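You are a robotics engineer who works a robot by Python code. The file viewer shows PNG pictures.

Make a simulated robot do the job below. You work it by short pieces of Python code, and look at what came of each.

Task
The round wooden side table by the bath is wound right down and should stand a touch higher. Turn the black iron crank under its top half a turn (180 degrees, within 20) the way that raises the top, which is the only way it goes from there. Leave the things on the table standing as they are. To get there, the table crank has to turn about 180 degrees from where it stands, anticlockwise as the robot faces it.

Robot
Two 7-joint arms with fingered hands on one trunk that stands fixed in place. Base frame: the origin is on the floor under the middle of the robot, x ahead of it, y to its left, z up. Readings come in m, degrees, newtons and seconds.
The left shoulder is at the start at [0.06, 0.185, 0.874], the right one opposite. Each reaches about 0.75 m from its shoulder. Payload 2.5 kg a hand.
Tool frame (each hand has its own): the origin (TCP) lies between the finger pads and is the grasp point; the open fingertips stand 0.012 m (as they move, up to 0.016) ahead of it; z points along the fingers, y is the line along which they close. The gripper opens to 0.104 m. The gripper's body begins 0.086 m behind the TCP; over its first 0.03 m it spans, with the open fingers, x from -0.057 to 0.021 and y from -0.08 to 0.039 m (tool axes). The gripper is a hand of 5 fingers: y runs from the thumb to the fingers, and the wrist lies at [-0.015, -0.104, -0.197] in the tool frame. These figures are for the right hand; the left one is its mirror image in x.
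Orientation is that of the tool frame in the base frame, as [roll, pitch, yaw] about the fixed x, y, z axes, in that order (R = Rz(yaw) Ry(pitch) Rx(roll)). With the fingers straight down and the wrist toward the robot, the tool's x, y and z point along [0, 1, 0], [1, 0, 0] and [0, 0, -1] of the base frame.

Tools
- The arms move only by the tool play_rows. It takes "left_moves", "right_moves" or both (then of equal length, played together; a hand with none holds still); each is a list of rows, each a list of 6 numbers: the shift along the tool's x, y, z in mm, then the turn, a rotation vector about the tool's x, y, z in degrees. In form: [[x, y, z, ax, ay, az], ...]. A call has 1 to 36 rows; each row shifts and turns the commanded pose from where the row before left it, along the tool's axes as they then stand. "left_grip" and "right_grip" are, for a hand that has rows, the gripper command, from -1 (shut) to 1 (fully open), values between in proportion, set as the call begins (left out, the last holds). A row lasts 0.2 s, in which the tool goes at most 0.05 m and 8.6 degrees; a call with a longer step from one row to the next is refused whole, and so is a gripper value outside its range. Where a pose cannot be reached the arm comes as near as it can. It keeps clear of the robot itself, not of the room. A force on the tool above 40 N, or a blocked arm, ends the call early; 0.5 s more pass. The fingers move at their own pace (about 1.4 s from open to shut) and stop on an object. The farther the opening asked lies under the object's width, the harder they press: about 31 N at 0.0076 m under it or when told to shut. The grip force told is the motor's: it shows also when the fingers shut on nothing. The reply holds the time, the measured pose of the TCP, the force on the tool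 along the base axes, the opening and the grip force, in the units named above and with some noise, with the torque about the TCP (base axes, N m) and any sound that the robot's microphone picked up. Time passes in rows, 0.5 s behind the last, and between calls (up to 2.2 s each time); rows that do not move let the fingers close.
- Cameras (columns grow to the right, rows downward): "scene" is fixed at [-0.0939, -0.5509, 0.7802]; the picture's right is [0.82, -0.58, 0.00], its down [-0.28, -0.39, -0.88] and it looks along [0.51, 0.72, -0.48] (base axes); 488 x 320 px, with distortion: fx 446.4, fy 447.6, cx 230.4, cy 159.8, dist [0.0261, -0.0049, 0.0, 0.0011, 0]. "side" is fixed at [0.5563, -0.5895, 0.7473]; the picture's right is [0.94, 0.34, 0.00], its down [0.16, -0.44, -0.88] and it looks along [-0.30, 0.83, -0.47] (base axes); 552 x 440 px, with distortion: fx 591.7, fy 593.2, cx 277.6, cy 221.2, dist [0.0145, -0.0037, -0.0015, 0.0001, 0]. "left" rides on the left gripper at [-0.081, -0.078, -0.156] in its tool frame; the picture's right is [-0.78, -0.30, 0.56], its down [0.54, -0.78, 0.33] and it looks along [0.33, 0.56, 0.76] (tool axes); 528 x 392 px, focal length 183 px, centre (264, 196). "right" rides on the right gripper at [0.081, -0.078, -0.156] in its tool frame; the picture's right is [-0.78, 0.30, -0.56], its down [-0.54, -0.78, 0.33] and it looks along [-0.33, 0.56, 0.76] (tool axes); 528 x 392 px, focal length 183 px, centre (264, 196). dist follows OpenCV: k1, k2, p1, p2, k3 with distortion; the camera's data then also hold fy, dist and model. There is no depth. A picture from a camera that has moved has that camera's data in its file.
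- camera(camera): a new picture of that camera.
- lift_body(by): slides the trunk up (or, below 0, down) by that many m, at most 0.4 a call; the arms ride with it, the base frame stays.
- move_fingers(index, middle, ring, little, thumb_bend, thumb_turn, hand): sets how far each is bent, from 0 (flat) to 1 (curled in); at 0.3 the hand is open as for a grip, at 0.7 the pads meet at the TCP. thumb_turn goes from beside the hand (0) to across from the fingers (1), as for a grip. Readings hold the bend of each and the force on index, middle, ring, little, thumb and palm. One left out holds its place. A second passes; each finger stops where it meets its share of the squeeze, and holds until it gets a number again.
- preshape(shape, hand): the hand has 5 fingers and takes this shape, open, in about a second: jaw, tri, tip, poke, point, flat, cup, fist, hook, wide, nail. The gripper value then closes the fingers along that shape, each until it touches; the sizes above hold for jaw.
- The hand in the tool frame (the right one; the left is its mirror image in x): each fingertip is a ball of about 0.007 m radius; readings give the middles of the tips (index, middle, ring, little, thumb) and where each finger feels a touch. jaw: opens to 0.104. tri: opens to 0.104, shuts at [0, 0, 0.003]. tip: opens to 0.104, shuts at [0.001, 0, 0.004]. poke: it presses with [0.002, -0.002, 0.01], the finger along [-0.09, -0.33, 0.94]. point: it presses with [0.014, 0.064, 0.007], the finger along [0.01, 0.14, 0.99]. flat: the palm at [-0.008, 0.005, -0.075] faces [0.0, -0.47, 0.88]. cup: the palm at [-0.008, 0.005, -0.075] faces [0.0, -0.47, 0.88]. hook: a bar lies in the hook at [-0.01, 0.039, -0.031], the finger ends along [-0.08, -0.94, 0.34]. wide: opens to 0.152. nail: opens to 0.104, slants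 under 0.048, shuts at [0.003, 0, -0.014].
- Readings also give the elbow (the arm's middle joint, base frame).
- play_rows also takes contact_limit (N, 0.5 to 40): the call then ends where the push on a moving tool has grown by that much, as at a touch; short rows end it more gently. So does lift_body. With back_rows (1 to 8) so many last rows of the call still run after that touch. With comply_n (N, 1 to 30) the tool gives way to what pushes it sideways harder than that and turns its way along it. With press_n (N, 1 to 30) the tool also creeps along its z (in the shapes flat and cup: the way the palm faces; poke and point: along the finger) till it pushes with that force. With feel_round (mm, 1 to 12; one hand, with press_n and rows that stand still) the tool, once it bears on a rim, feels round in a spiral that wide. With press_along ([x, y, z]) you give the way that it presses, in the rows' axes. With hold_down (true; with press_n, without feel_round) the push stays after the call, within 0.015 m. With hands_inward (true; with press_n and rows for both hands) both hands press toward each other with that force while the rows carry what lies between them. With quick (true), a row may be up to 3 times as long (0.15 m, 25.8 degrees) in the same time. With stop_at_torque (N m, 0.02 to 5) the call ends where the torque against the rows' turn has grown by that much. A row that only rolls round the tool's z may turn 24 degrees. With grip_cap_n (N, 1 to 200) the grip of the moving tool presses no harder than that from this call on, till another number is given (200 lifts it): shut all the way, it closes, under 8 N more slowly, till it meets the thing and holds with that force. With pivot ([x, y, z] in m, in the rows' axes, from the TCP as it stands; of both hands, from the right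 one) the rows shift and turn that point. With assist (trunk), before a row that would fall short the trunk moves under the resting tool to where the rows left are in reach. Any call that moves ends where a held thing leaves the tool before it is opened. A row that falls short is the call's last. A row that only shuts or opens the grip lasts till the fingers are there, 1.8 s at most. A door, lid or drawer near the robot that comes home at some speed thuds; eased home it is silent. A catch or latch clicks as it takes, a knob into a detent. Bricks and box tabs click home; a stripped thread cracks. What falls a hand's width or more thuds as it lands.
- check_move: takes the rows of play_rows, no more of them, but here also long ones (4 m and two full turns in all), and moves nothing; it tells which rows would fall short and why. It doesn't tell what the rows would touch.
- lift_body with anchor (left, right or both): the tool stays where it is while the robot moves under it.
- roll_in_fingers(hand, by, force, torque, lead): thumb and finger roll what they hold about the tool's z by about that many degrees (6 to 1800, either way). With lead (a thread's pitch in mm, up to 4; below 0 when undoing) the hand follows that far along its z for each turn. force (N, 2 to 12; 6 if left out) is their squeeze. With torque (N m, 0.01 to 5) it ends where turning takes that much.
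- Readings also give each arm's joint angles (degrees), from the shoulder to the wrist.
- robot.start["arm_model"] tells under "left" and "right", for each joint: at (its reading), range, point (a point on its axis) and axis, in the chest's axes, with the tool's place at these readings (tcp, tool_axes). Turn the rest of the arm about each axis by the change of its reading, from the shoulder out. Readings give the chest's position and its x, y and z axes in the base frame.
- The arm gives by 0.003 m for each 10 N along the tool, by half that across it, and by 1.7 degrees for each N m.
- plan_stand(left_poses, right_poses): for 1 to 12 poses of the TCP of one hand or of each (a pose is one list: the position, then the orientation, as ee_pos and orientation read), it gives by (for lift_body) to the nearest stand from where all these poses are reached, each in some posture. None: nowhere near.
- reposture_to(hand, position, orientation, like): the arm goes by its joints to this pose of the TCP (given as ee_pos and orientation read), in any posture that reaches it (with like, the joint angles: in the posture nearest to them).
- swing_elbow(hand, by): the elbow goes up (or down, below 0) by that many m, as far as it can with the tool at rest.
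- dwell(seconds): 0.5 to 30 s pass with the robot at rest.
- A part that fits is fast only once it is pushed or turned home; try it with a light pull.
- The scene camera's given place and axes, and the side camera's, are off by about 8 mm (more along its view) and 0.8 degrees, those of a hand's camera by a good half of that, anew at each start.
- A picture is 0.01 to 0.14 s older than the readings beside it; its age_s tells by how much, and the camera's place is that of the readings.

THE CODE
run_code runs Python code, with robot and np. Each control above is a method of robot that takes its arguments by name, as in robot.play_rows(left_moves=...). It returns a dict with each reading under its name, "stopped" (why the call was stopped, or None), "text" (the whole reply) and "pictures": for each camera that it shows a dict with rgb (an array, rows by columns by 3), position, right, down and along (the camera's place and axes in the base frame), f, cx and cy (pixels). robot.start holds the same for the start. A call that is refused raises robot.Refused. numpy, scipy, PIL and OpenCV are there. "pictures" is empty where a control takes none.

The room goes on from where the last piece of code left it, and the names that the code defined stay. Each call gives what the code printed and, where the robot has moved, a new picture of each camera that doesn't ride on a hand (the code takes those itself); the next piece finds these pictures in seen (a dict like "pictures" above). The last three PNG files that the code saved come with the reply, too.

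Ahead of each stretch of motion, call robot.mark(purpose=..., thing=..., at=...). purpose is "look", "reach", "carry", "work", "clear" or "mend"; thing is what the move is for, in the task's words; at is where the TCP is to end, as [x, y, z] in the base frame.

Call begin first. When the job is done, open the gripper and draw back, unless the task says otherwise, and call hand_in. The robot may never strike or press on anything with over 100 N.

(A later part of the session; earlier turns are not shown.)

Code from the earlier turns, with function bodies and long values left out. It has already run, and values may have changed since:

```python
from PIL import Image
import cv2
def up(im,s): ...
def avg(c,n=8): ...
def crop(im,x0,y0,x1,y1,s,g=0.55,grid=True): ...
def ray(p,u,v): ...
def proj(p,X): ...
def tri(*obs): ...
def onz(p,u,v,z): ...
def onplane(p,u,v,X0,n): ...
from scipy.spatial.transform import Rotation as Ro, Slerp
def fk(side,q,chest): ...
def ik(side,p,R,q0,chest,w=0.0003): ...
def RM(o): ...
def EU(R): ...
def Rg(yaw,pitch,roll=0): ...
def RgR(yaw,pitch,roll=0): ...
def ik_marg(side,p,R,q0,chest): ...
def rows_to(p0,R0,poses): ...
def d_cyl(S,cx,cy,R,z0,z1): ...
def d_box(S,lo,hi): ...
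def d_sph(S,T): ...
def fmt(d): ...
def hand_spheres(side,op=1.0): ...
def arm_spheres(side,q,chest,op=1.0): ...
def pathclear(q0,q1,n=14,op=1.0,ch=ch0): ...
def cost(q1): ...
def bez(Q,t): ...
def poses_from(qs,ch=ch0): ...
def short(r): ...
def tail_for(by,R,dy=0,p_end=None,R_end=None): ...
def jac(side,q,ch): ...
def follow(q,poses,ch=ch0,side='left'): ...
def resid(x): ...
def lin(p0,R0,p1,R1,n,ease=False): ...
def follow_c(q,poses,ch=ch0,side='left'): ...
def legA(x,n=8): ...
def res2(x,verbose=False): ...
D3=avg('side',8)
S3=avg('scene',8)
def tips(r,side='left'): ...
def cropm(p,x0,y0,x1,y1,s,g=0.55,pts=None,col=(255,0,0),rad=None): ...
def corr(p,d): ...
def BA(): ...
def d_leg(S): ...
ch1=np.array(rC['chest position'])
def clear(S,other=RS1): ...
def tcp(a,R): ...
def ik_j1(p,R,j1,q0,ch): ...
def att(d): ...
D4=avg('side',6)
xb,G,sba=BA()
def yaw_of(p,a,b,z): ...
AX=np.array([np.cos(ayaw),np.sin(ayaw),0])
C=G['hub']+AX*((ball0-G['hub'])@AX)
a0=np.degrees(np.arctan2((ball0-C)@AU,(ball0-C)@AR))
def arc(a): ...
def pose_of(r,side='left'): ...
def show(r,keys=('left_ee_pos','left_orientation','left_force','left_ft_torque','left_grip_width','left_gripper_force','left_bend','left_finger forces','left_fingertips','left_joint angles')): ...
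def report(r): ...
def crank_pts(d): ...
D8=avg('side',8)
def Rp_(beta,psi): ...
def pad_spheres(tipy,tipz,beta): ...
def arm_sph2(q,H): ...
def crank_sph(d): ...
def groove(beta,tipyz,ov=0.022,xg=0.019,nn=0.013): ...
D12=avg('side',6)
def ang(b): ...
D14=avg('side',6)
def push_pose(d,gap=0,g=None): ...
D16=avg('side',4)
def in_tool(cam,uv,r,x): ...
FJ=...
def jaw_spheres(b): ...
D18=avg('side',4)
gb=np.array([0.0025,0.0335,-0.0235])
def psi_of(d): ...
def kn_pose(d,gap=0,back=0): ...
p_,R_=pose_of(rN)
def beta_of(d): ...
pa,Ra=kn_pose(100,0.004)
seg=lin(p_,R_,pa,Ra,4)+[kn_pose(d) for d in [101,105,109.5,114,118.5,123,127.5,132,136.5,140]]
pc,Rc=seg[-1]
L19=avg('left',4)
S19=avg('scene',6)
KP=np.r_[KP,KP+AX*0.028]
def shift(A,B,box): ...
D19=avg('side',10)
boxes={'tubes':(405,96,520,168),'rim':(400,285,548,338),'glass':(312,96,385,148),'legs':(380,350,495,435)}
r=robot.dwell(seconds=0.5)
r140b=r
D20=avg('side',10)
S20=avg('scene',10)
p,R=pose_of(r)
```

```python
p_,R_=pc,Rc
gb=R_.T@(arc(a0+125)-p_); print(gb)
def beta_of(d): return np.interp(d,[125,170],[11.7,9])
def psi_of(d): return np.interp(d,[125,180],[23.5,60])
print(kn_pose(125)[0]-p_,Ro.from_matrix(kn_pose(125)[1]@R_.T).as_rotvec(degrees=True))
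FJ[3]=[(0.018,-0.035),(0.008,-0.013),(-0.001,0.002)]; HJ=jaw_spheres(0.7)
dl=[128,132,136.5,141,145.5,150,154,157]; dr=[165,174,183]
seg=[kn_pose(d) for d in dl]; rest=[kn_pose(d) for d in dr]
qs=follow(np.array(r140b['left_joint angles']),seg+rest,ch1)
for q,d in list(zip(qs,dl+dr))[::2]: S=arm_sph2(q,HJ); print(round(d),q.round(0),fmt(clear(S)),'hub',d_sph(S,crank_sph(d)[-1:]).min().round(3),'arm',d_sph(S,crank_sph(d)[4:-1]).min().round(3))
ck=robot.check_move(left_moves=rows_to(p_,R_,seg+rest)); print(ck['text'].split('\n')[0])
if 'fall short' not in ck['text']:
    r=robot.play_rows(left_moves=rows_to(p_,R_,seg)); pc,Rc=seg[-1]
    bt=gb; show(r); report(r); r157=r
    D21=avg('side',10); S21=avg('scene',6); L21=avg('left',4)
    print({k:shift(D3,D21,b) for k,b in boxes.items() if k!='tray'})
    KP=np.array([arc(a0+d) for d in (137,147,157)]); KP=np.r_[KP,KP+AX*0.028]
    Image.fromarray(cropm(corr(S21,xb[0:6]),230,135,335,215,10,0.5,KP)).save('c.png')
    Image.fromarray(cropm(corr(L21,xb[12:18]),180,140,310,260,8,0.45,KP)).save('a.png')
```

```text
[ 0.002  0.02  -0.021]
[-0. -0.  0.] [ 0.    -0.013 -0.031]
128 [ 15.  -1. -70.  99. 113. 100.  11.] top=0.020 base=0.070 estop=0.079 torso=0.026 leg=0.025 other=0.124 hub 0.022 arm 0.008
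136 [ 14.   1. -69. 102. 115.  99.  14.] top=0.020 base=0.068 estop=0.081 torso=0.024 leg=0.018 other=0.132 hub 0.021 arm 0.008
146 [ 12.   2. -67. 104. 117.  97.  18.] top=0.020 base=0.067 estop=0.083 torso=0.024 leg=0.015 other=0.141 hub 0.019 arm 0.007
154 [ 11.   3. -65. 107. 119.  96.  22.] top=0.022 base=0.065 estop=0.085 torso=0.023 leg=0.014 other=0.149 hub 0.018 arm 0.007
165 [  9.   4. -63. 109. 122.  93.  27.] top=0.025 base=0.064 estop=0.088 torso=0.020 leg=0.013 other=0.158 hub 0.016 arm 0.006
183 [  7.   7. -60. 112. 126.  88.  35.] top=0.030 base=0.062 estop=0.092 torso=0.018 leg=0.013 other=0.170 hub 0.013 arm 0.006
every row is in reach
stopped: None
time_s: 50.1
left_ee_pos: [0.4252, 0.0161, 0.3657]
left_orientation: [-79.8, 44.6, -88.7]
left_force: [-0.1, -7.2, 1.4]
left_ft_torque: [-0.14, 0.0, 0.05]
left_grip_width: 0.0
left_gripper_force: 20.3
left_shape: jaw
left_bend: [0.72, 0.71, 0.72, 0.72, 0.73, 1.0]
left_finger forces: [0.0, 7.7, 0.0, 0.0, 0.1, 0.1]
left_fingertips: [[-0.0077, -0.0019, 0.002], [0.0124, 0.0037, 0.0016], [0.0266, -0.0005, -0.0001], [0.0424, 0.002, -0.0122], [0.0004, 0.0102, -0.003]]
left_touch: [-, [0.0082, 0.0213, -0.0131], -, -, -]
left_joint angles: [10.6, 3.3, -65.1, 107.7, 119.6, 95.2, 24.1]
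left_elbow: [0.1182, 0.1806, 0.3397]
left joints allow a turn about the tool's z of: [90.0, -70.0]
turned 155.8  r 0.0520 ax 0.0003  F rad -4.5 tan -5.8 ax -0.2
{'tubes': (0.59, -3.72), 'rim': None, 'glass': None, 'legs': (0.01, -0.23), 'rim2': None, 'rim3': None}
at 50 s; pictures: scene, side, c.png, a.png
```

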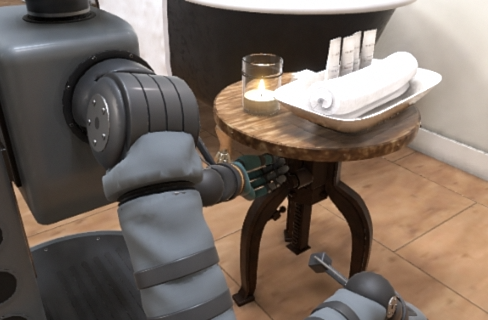

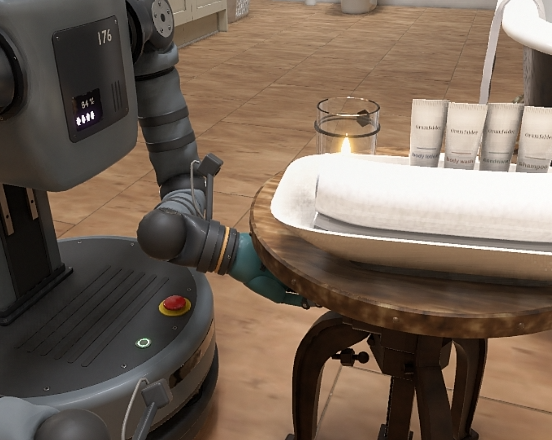

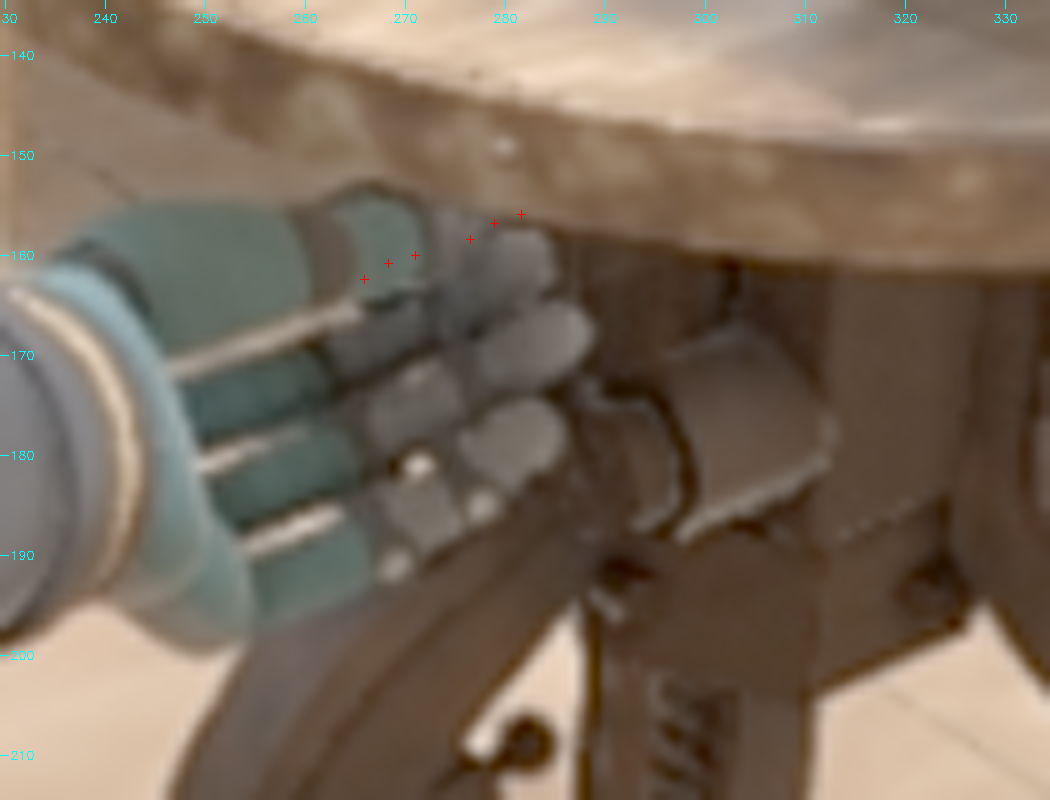

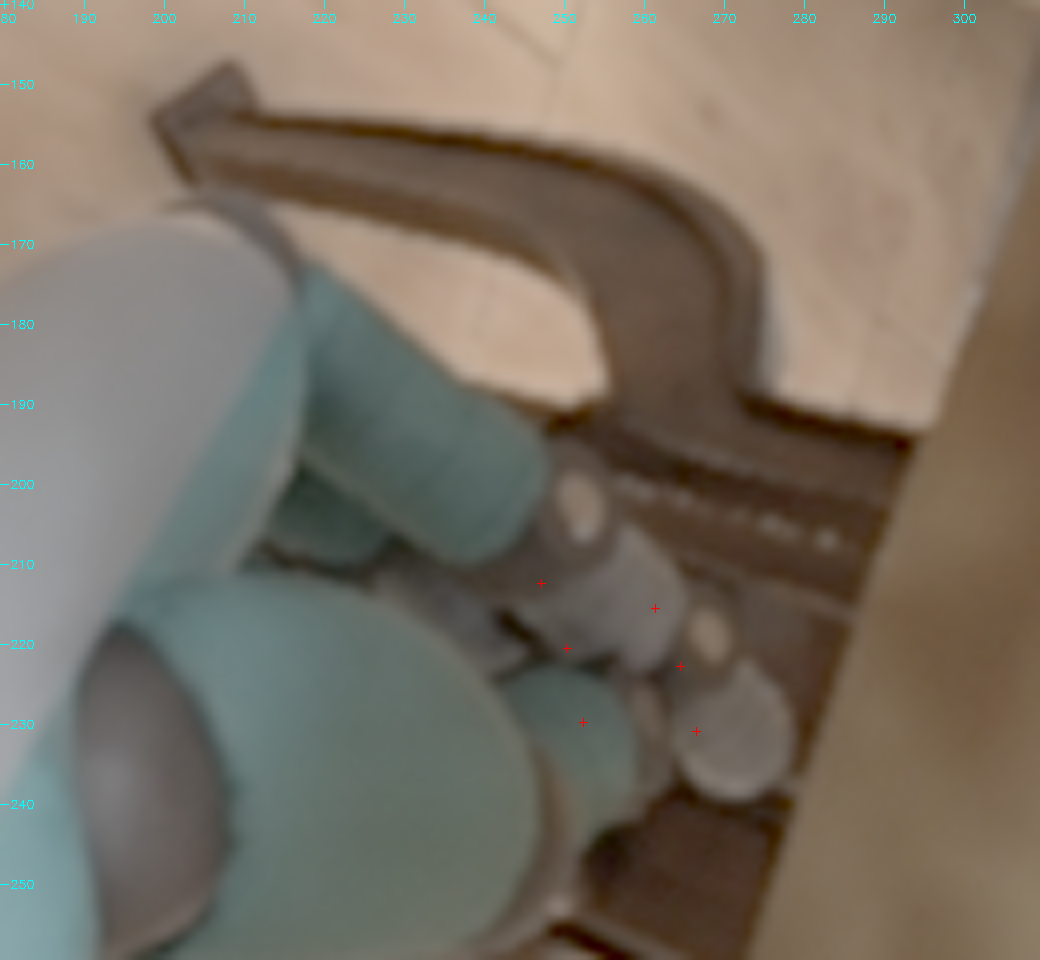

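```python
def shift2(A,B,box,init):
    x0,y0,x1,y1=box
    def prep(I):
        g=cv2.cvtColor(I['rgb'].astype(np.float32),cv2.COLOR_RGB2GRAY); g=np.log(g+20)
        return (cv2.GaussianBlur(g,(0,0),1.0)-cv2.GaussianBlur(g,(0,0),4))[y0:y1,x0:x1].copy()
    W=np.float32([[1,0,init[0]],[0,1,init[1]]])
    try: cc,W=cv2.findTransformECC(prep(A),prep(B),W,cv2.MOTION_TRANSLATION,(3,200,1e-7),None,1)
    except Exception as e: return None
    return round(float(W[0,2]),2),round(float(W[1,2]),2)
print('rim',shift2(D3,D21,boxes['rim2'],(0.9,-3.7)))
seg=[kn_pose(d) for d in (160,164,168.5,173,177,180,181.5)]
r=robot.play_rows(left_moves=rows_to(pc,Rc,seg)); pc,Rc=seg[-1]
show(r); report(r); r180=r
D22=avg('side',10); S22=avg('scene',6); L22=avg('left',4)
print({k:shift2(D3,D22,boxes[k],(0.8,-4.2)) for k in ('tubes','rim','rim2','glass')})
KP=np.array([arc(a0+d) for d in (160,170,180)]); KP=np.r_[KP,KP+AX*0.028]
Image.fromarray(cropm(corr(S22,xb[0:6]),230,135,335,215,10,0.5,KP)).save('c.png')
Image.fromarray(cropm(corr(L22,xb[12:18]),180,140,310,260,8,0.45,KP)).save('a.png')
```

```text
rim (0.81, -3.81)
stopped: None
time_s: 52.0
left_ee_pos: [0.4254, 0.031, 0.3499]
left_orientation: [-80.5, 29.6, -89.0]
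left_force: [-0.1, -7.7, 2.8]
left_ft_torque: [-0.17, -0.02, 0.05]
left_grip_width: 0.0
left_gripper_force: 20.1
left_shape: jaw
left_bend: [0.72, 0.71, 0.72, 0.72, 0.73, 1.0]
left_finger forces: [0.0, 8.9, 0.1, 0.0, 0.0, 0.0]
left_fingertips: [[-0.0077, -0.0019, 0.002], [0.0118, 0.0026, 0.0021], [0.0266, -0.0005, -0.0001], [0.0424, 0.002, -0.0122], [0.0004, 0.0102, -0.003]]
left_touch: [-, [0.0081, 0.0209, -0.0122], -, -, -]
left_joint angles: [6.3, 7.0, -60.2, 112.7, 125.6, 87.9, 35.1]
left_elbow: [0.0996, 0.1986, 0.3368]
left joints allow a turn about the tool's z of: [90.0, -170.0]
turned 179.5  r 0.0512 ax 0.0006  F rad -6.5 tan -5.0 ax -0.2
{'tubes': (0.65, -4.37), 'rim': (0.83, -4.38), 'rim2': (0.95, -4.42), 'glass': (0.22, -3.83)}
at 52 s; pictures: scene, side, c.png, a.png
```

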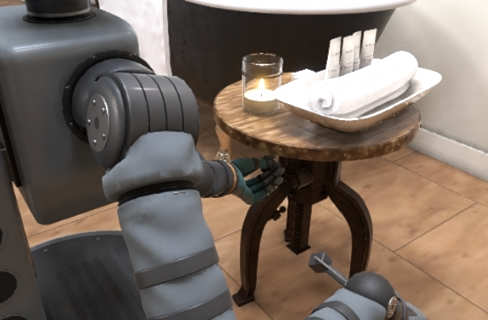

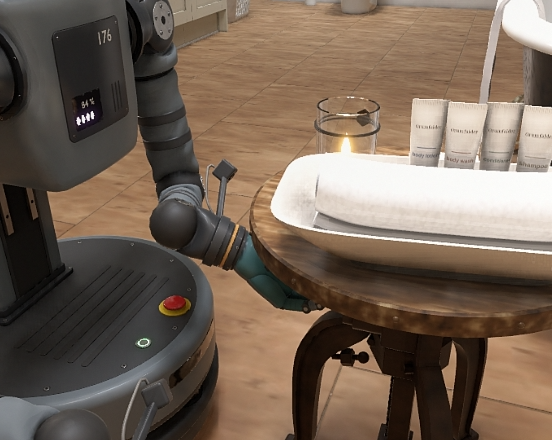

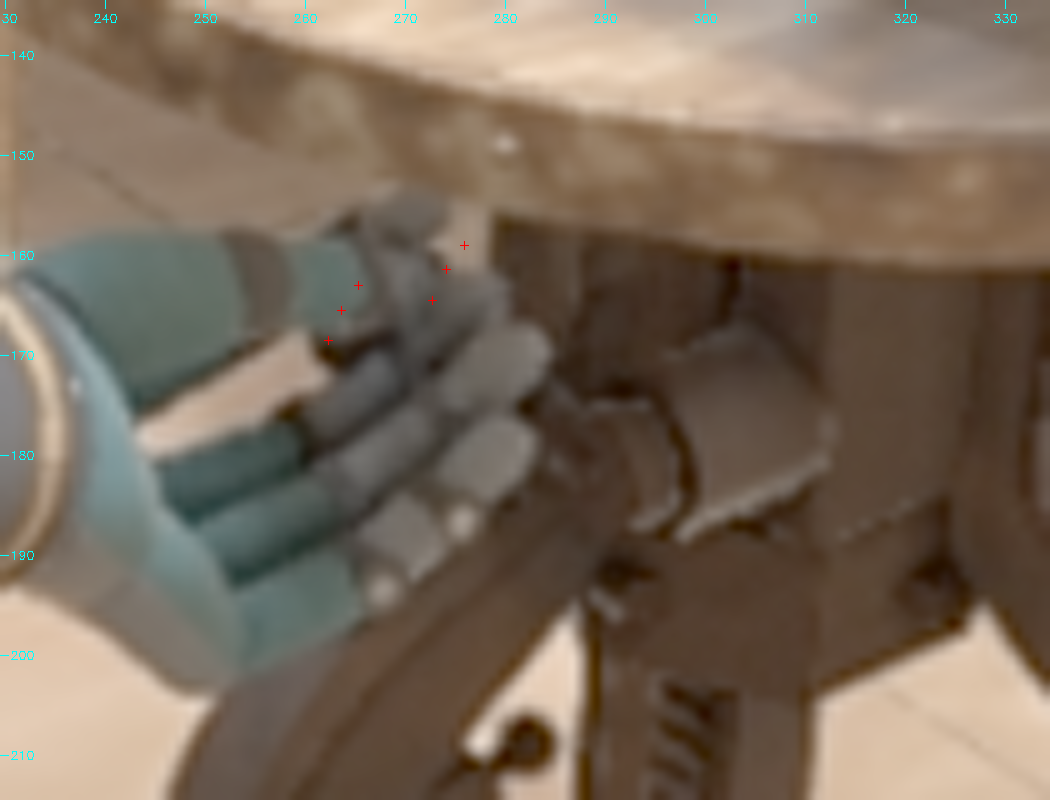

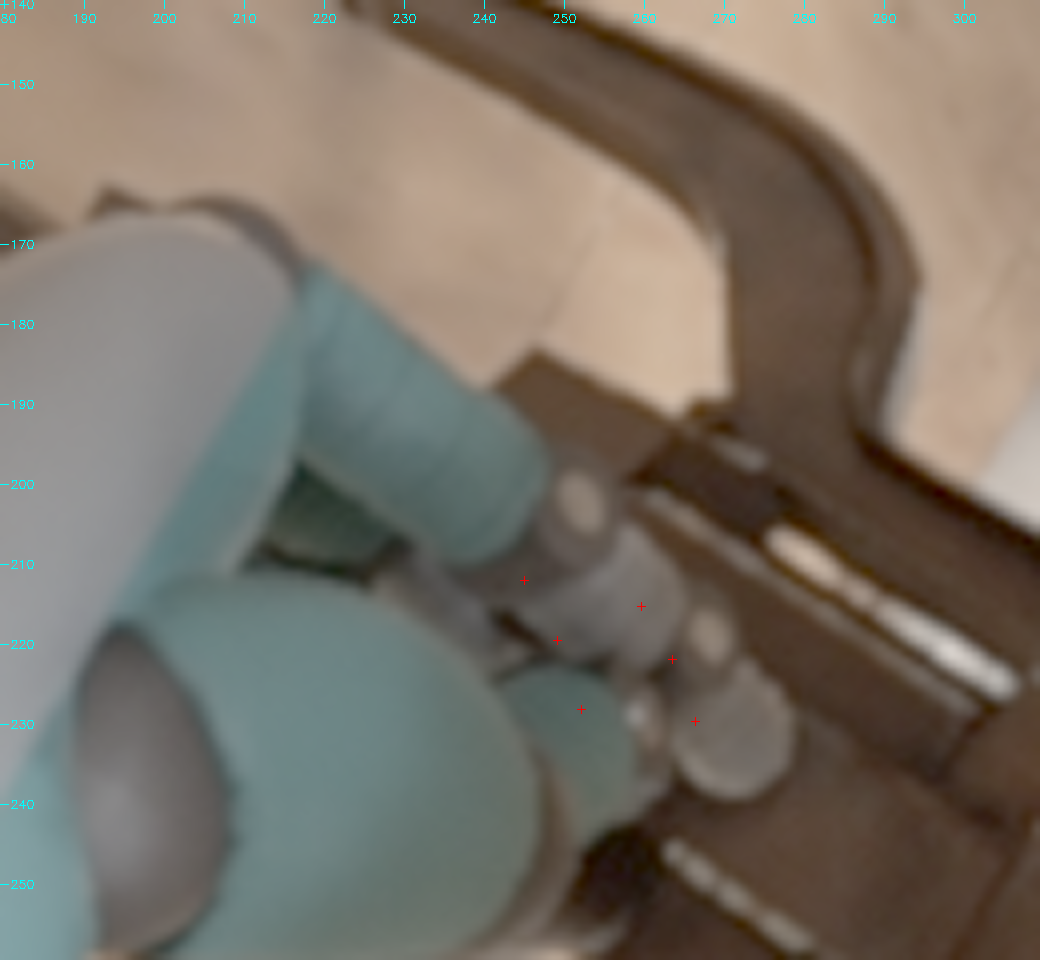

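```python
p_,R_=pc,Rc; yT=R_[:,1]
R1=Rp_(16,46)
out1=[(p_-yT*0.007,R_),(p_-yT*0.015-AX*0.006,R_),(p_-yT*0.017-AX*0.02,R_)]
p3=out1[-1][0]; p1=np.array([0.368,0.015,0.352])
out1+=lin(p3,R_,p1,R1,3)
pF=np.array([0.315,-0.005,0.335]); RF=Rg(-32,6,22)
out2=lin(p1,R1,pF,RF,7,True)
qs=follow(np.array(r180['left_joint angles']),out1+out2,ch1)
for i,q in enumerate(qs):
    S=arm_sph2(q,HJ) if i<len(out1) else arm_spheres('left',q,ch1,min(1,(i-len(out1)+1)/5))
    print(q.round(0),fmt(clear(S)),'crank',d_sph(S,crank_sph(180)).min().round(3))
print(robot.check_move(left_moves=rows_to(p_,R_,out1+out2))['text']); print(np.array(rows_to(p_,R_,out1+out2)).round(1))
```

```text
[  7.   6. -60. 113. 126.  89.  33.] top=0.026 base=0.062 estop=0.092 torso=0.015 leg=0.014 other=0.169 crank -0.003
[  6.   5. -61. 114. 125.  91.  32.] top=0.022 base=0.061 estop=0.093 torso=0.012 leg=0.021 other=0.168 crank 0.005
[  5.   5. -63. 116. 123.  92.  32.] top=0.020 base=0.060 estop=0.094 torso=0.007 leg=0.035 other=0.170 crank 0.014
[  4.   7. -66. 115. 118.  92.  32.] top=0.028 base=0.060 estop=0.092 torso=0.007 leg=0.047 other=0.170 crank 0.019
[  3.   8. -69. 113. 114.  93.  32.] top=0.036 base=0.060 estop=0.087 torso=0.009 leg=0.055 other=0.171 crank 0.027
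[  3.   9. -72. 112. 110.  93.  31.] top=0.043 base=0.060 estop=0.082 torso=0.013 leg=0.057 other=0.174 crank 0.036
[  3.  11. -73. 113. 110.  93.  28.] top=0.048 base=0.061 estop=0.084 torso=0.012 leg=0.046 other=0.180 crank 0.025
[  2.  13. -75. 114. 110.  93.  24.] top=0.049 base=0.057 estop=0.079 torso=0.009 leg=0.043 other=0.188 crank 0.025
[  2.  15. -77. 116. 111.  93.  20.] top=0.051 base=0.053 estop=0.072 torso=0.004 leg=0.042 other=0.180 crank 0.028
[  2.  17. -79. 118. 111.  92.  14.] top=0.052 base=0.051 estop=0.066 torso=-0.001 leg=0.041 other=0.166 crank 0.032
[  2.  19. -80. 120. 111.  92.   9.] top=0.056 base=0.050 estop=0.062 torso=-0.004 leg=0.041 other=0.153 crank 0.036
[  2.  20. -82. 122. 112.  92.   5.] top=0.065 base=0.049 estop=0.060 torso=-0.007 leg=0.047 other=0.149 crank 0.041
[  2.  21. -83. 123. 112.  92.   2.] top=0.071 base=0.050 estop=0.059 torso=-0.009 leg=0.050 other=0.146 crank 0.044
every row is in reach
left fingertips at the last pose, as now bent (base frame): [[0.318, -0.005, 0.342], [0.314, -0.006, 0.322], [0.307, -0.012, 0.31], [0.294, -0.008, 0.295], [0.316, 0.005, 0.33]]
[[ -0.   -7.    0.    0.    0.    0. ]
 [ -0.   -8.9  -5.9   0.    0.    0. ]
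 [  0.   -4.2 -13.8   0.    0.    0. ]
 [  4.5  -0.2 -11.7   2.3   1.    4.6]
 [  4.7  -1.  -11.6   2.3   1.    4.6]
 [  4.8  -1.8 -11.4   2.3   1.    4.6]
 [  2.5  -1.6  -5.1   0.9   2.6   2.1]
 [  3.9  -2.5  -7.1   1.2   3.8   3.1]
 [  5.   -3.4  -8.    1.5   4.5   3.6]
 [  5.6  -4.1  -7.9   1.6   4.7   3.8]
 [  5.7  -4.5  -6.9   1.5   4.5   3.6]
 [  5.   -4.2  -5.4   1.2   3.8   3.1]
 [  3.5  -3.2  -3.4   0.9   2.6   2.1]]
at 52 s; pictures: scene, side
```

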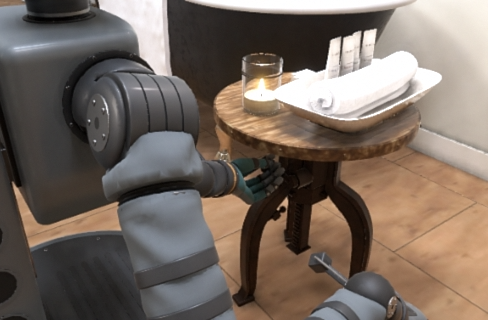

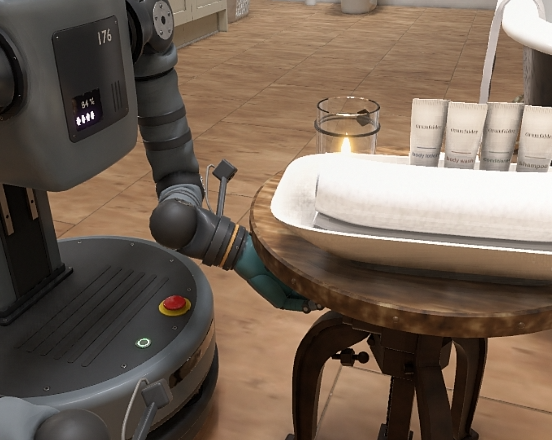

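```python
p1=np.array([0.368,0.008,0.346]); R1=Rp_(15,44)
out1=out1[:3]+lin(p3,R_,p1,R1,3)
pF=np.array([0.312,-0.03,0.325]); RF=Rg(-30,4,16)
out2=lin(p1,R1,pF,RF,7,True)
qs=follow(np.array(r180['left_joint angles']),out1+out2,ch1)
print(fmt(clear(arm_spheres('left',qs[-1],ch1,1))))
ck=robot.check_move(left_moves=rows_to(p_,R_,out1+out2)); print(ck['text'].split('\n')[0])
if 'fall short' not in ck['text']:
    robot.mark(purpose='clear',thing='table crank',at=[float(v) for v in pF])
    r=robot.play_rows(left_moves=rows_to(p_,R_,out1)); print(r['stopped'],r['left_ee_pos'],r['left_force'],r['left_finger forces'])
    if r['stopped'] is None and max(r['left_finger forces'])<1:
        r=robot.play_rows(left_moves=rows_to(p1,R1,out2),left_grip=1); show(r)
    rE=r
    D23=avg('side',10); S23=avg('scene',10); L23=avg('left',6)
    print({k:shift2(D3,D23,boxes[k],(0.8,-4.2)) for k in ('tubes','rim','rim2','glass')},shift(D3,D23,boxes['legs']))
    KP=np.array([arc(a0+d) for d in (160,180,200)]); KP=np.r_[KP,KP+AX*0.028,[C+AX*0.028]]
    Image.fromarray(cropm(corr(S23,xb[0:6]),240,140,325,215,12,0.5,KP)).save('a.png')
    Lk=corr(L23,xb[12:18]); u,v=proj(Lk,C)[0].astype(int); print(u,v)
    Image.fromarray(cropm(Lk,u-50,v-55,u+60,v+45,10,0.45,KP)).save('b.png')
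```

```text
top=0.091 base=0.039 estop=0.049 torso=0.019 leg=0.048 other=0.117
every row is in reach
None [0.3677, 0.0088, 0.3448] [-0.4, -0.5, 0.3] [0.0, 0.1, 0.0, 0.0, 0.0, 0.0]
stopped: None
time_s: 55.6
left_ee_pos: [0.313, -0.0288, 0.3229]
left_orientation: [-103.3, 73.6, -132.7]
left_force: [0.5, -0.3, 0.4]
left_ft_torque: [0.01, 0.01, 0.0]
left_grip_width: 0.0973
left_gripper_force: 0.1
left_shape: jaw
left_bend: [0.3, 0.3, 0.3, 0.33, 0.35, 0.97]
left_finger forces: [0.0, 0.1, 0.0, 0.1, 0.0, 0.1]
left_fingertips: [[-0.0059, 0.0576, 0.0033], [0.0111, 0.0592, 0.0032], [0.0276, 0.0606, -0.0007], [0.0433, 0.053, -0.0181], [-0.0002, -0.059, 0.0008]]
left_joint angles: [2.0, 14.5, -85.5, 111.5, 105.3, 93.9, 4.2]
left_elbow: [0.0699, 0.236, 0.3381]
left joints allow a turn about the tool's z of: [50.0, -40.0]
{'tubes': (0.65, -4.17), 'rim': (0.78, -4.23), 'rim2': (0.91, -4.26), 'glass': (0.24, -3.69)} (0.03, -0.24)
286 199
at 56 s; pictures: scene, side, a.png, b.png
```

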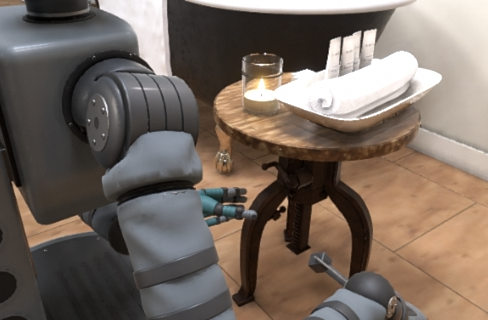

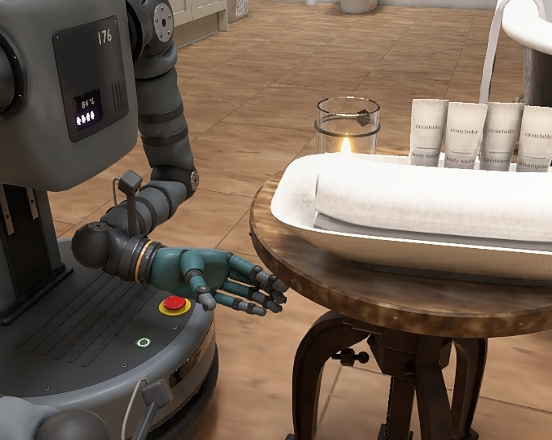

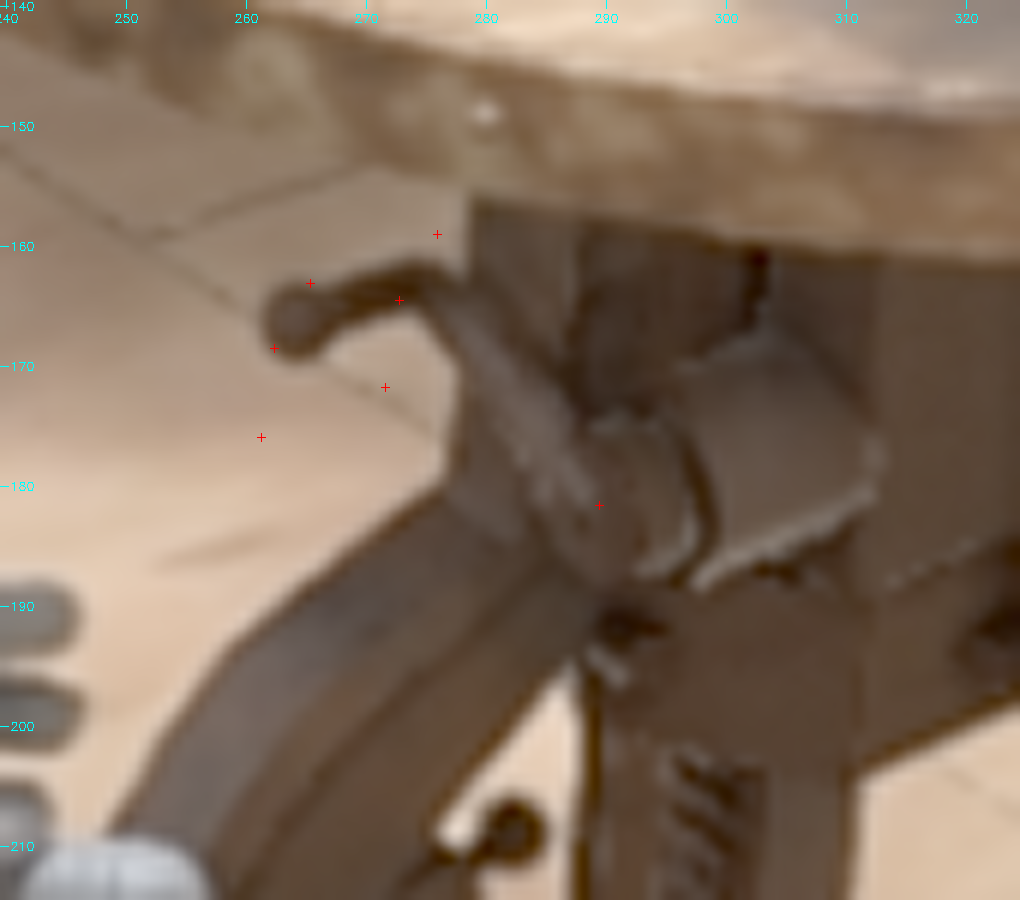

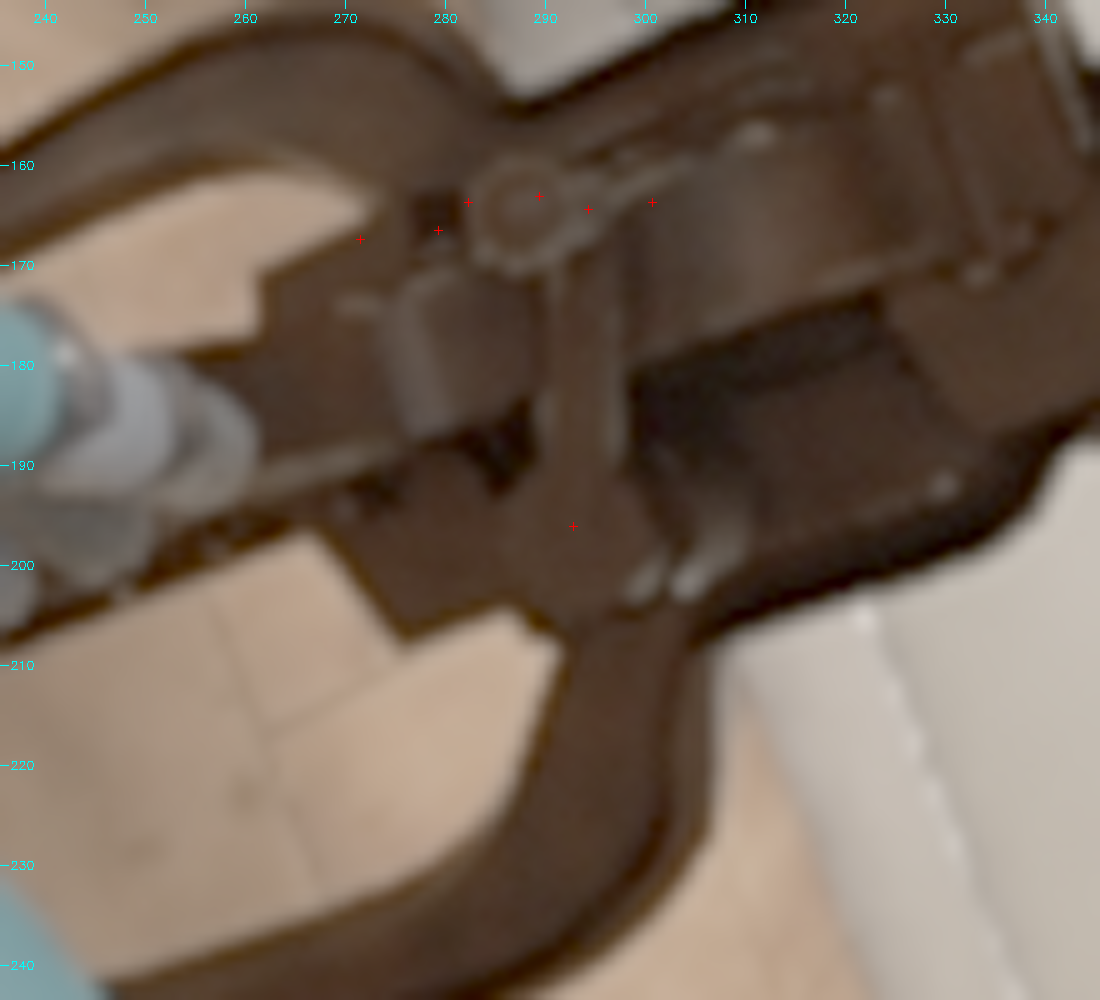

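```python
Sk=corr(S23,xb[0:6]); Lk=corr(L23,xb[12:18])
b,e=tri((Sk,264.2,166.3),(Lk,287.3,164.8)); print(b,e,ang(b))
r=robot.dwell(seconds=2); print(r['left_force'],r['left_grip_width'],r['right_grip_width'])
D24=avg('side',10); S24=avg('scene',10)
print('crank shift px',shift(S23,S24,(256,157,292,186)),'rim',shift2(D3,D24,boxes['rim2'],(0.8,-4.2)))
Image.fromarray(np.vstack([np.hstack([crop(S3['rgb'],200,10,450,320,2,0.8,False),crop(S24['rgb'],200,10,450,320,2,0.8,False)])])).save('a.png')
Image.fromarray(np.hstack([crop(D3['rgb'],240,80,552,440,2,0.9,False),crop(D24['rgb'],240,80,552,440,2,0.9,False)])).save('b.png')
```

```text
[0.409 0.038 0.336] [0.0004, 0.0004] (np.float64(171.7050009492905), np.float64(0.051881723480320094), np.float64(0.0009794199062593844))
[0.4, -0.5, -0.2] 0.0973 0.1036
crank shift px (0.0, -0.0) rim (0.92, -4.24)
at 61 s; pictures: scene, side, a.png, b.png
```

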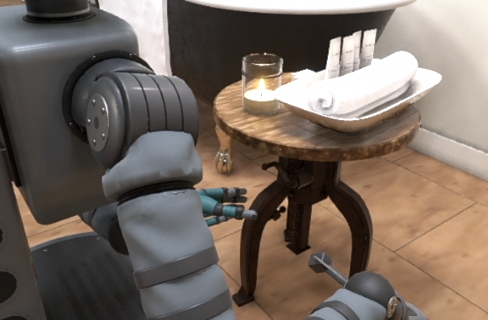

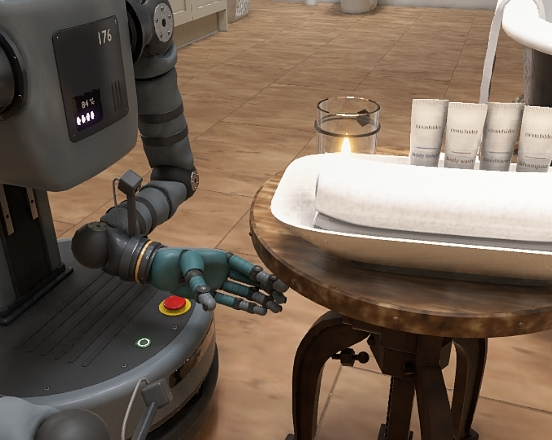

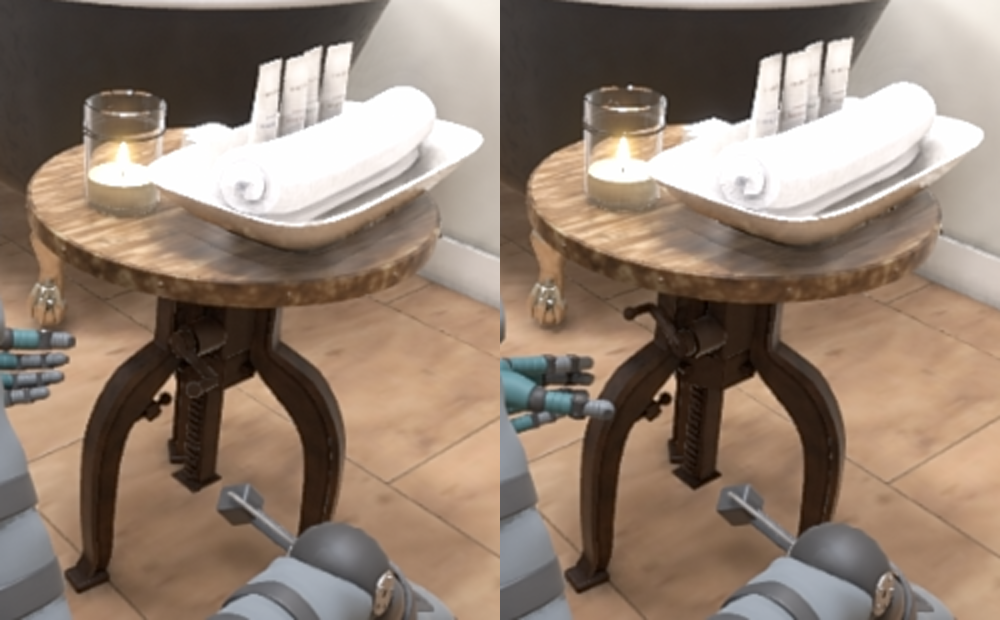

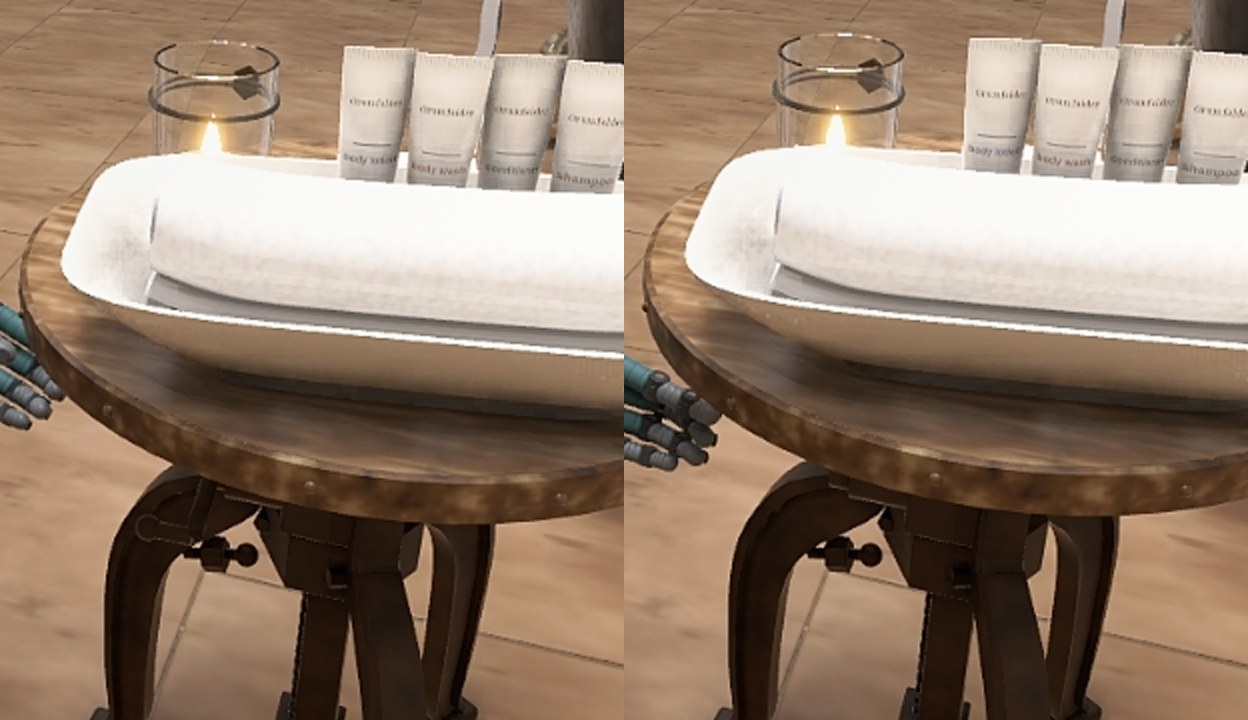

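Request:
hand_in()

```text
Handed in.
```

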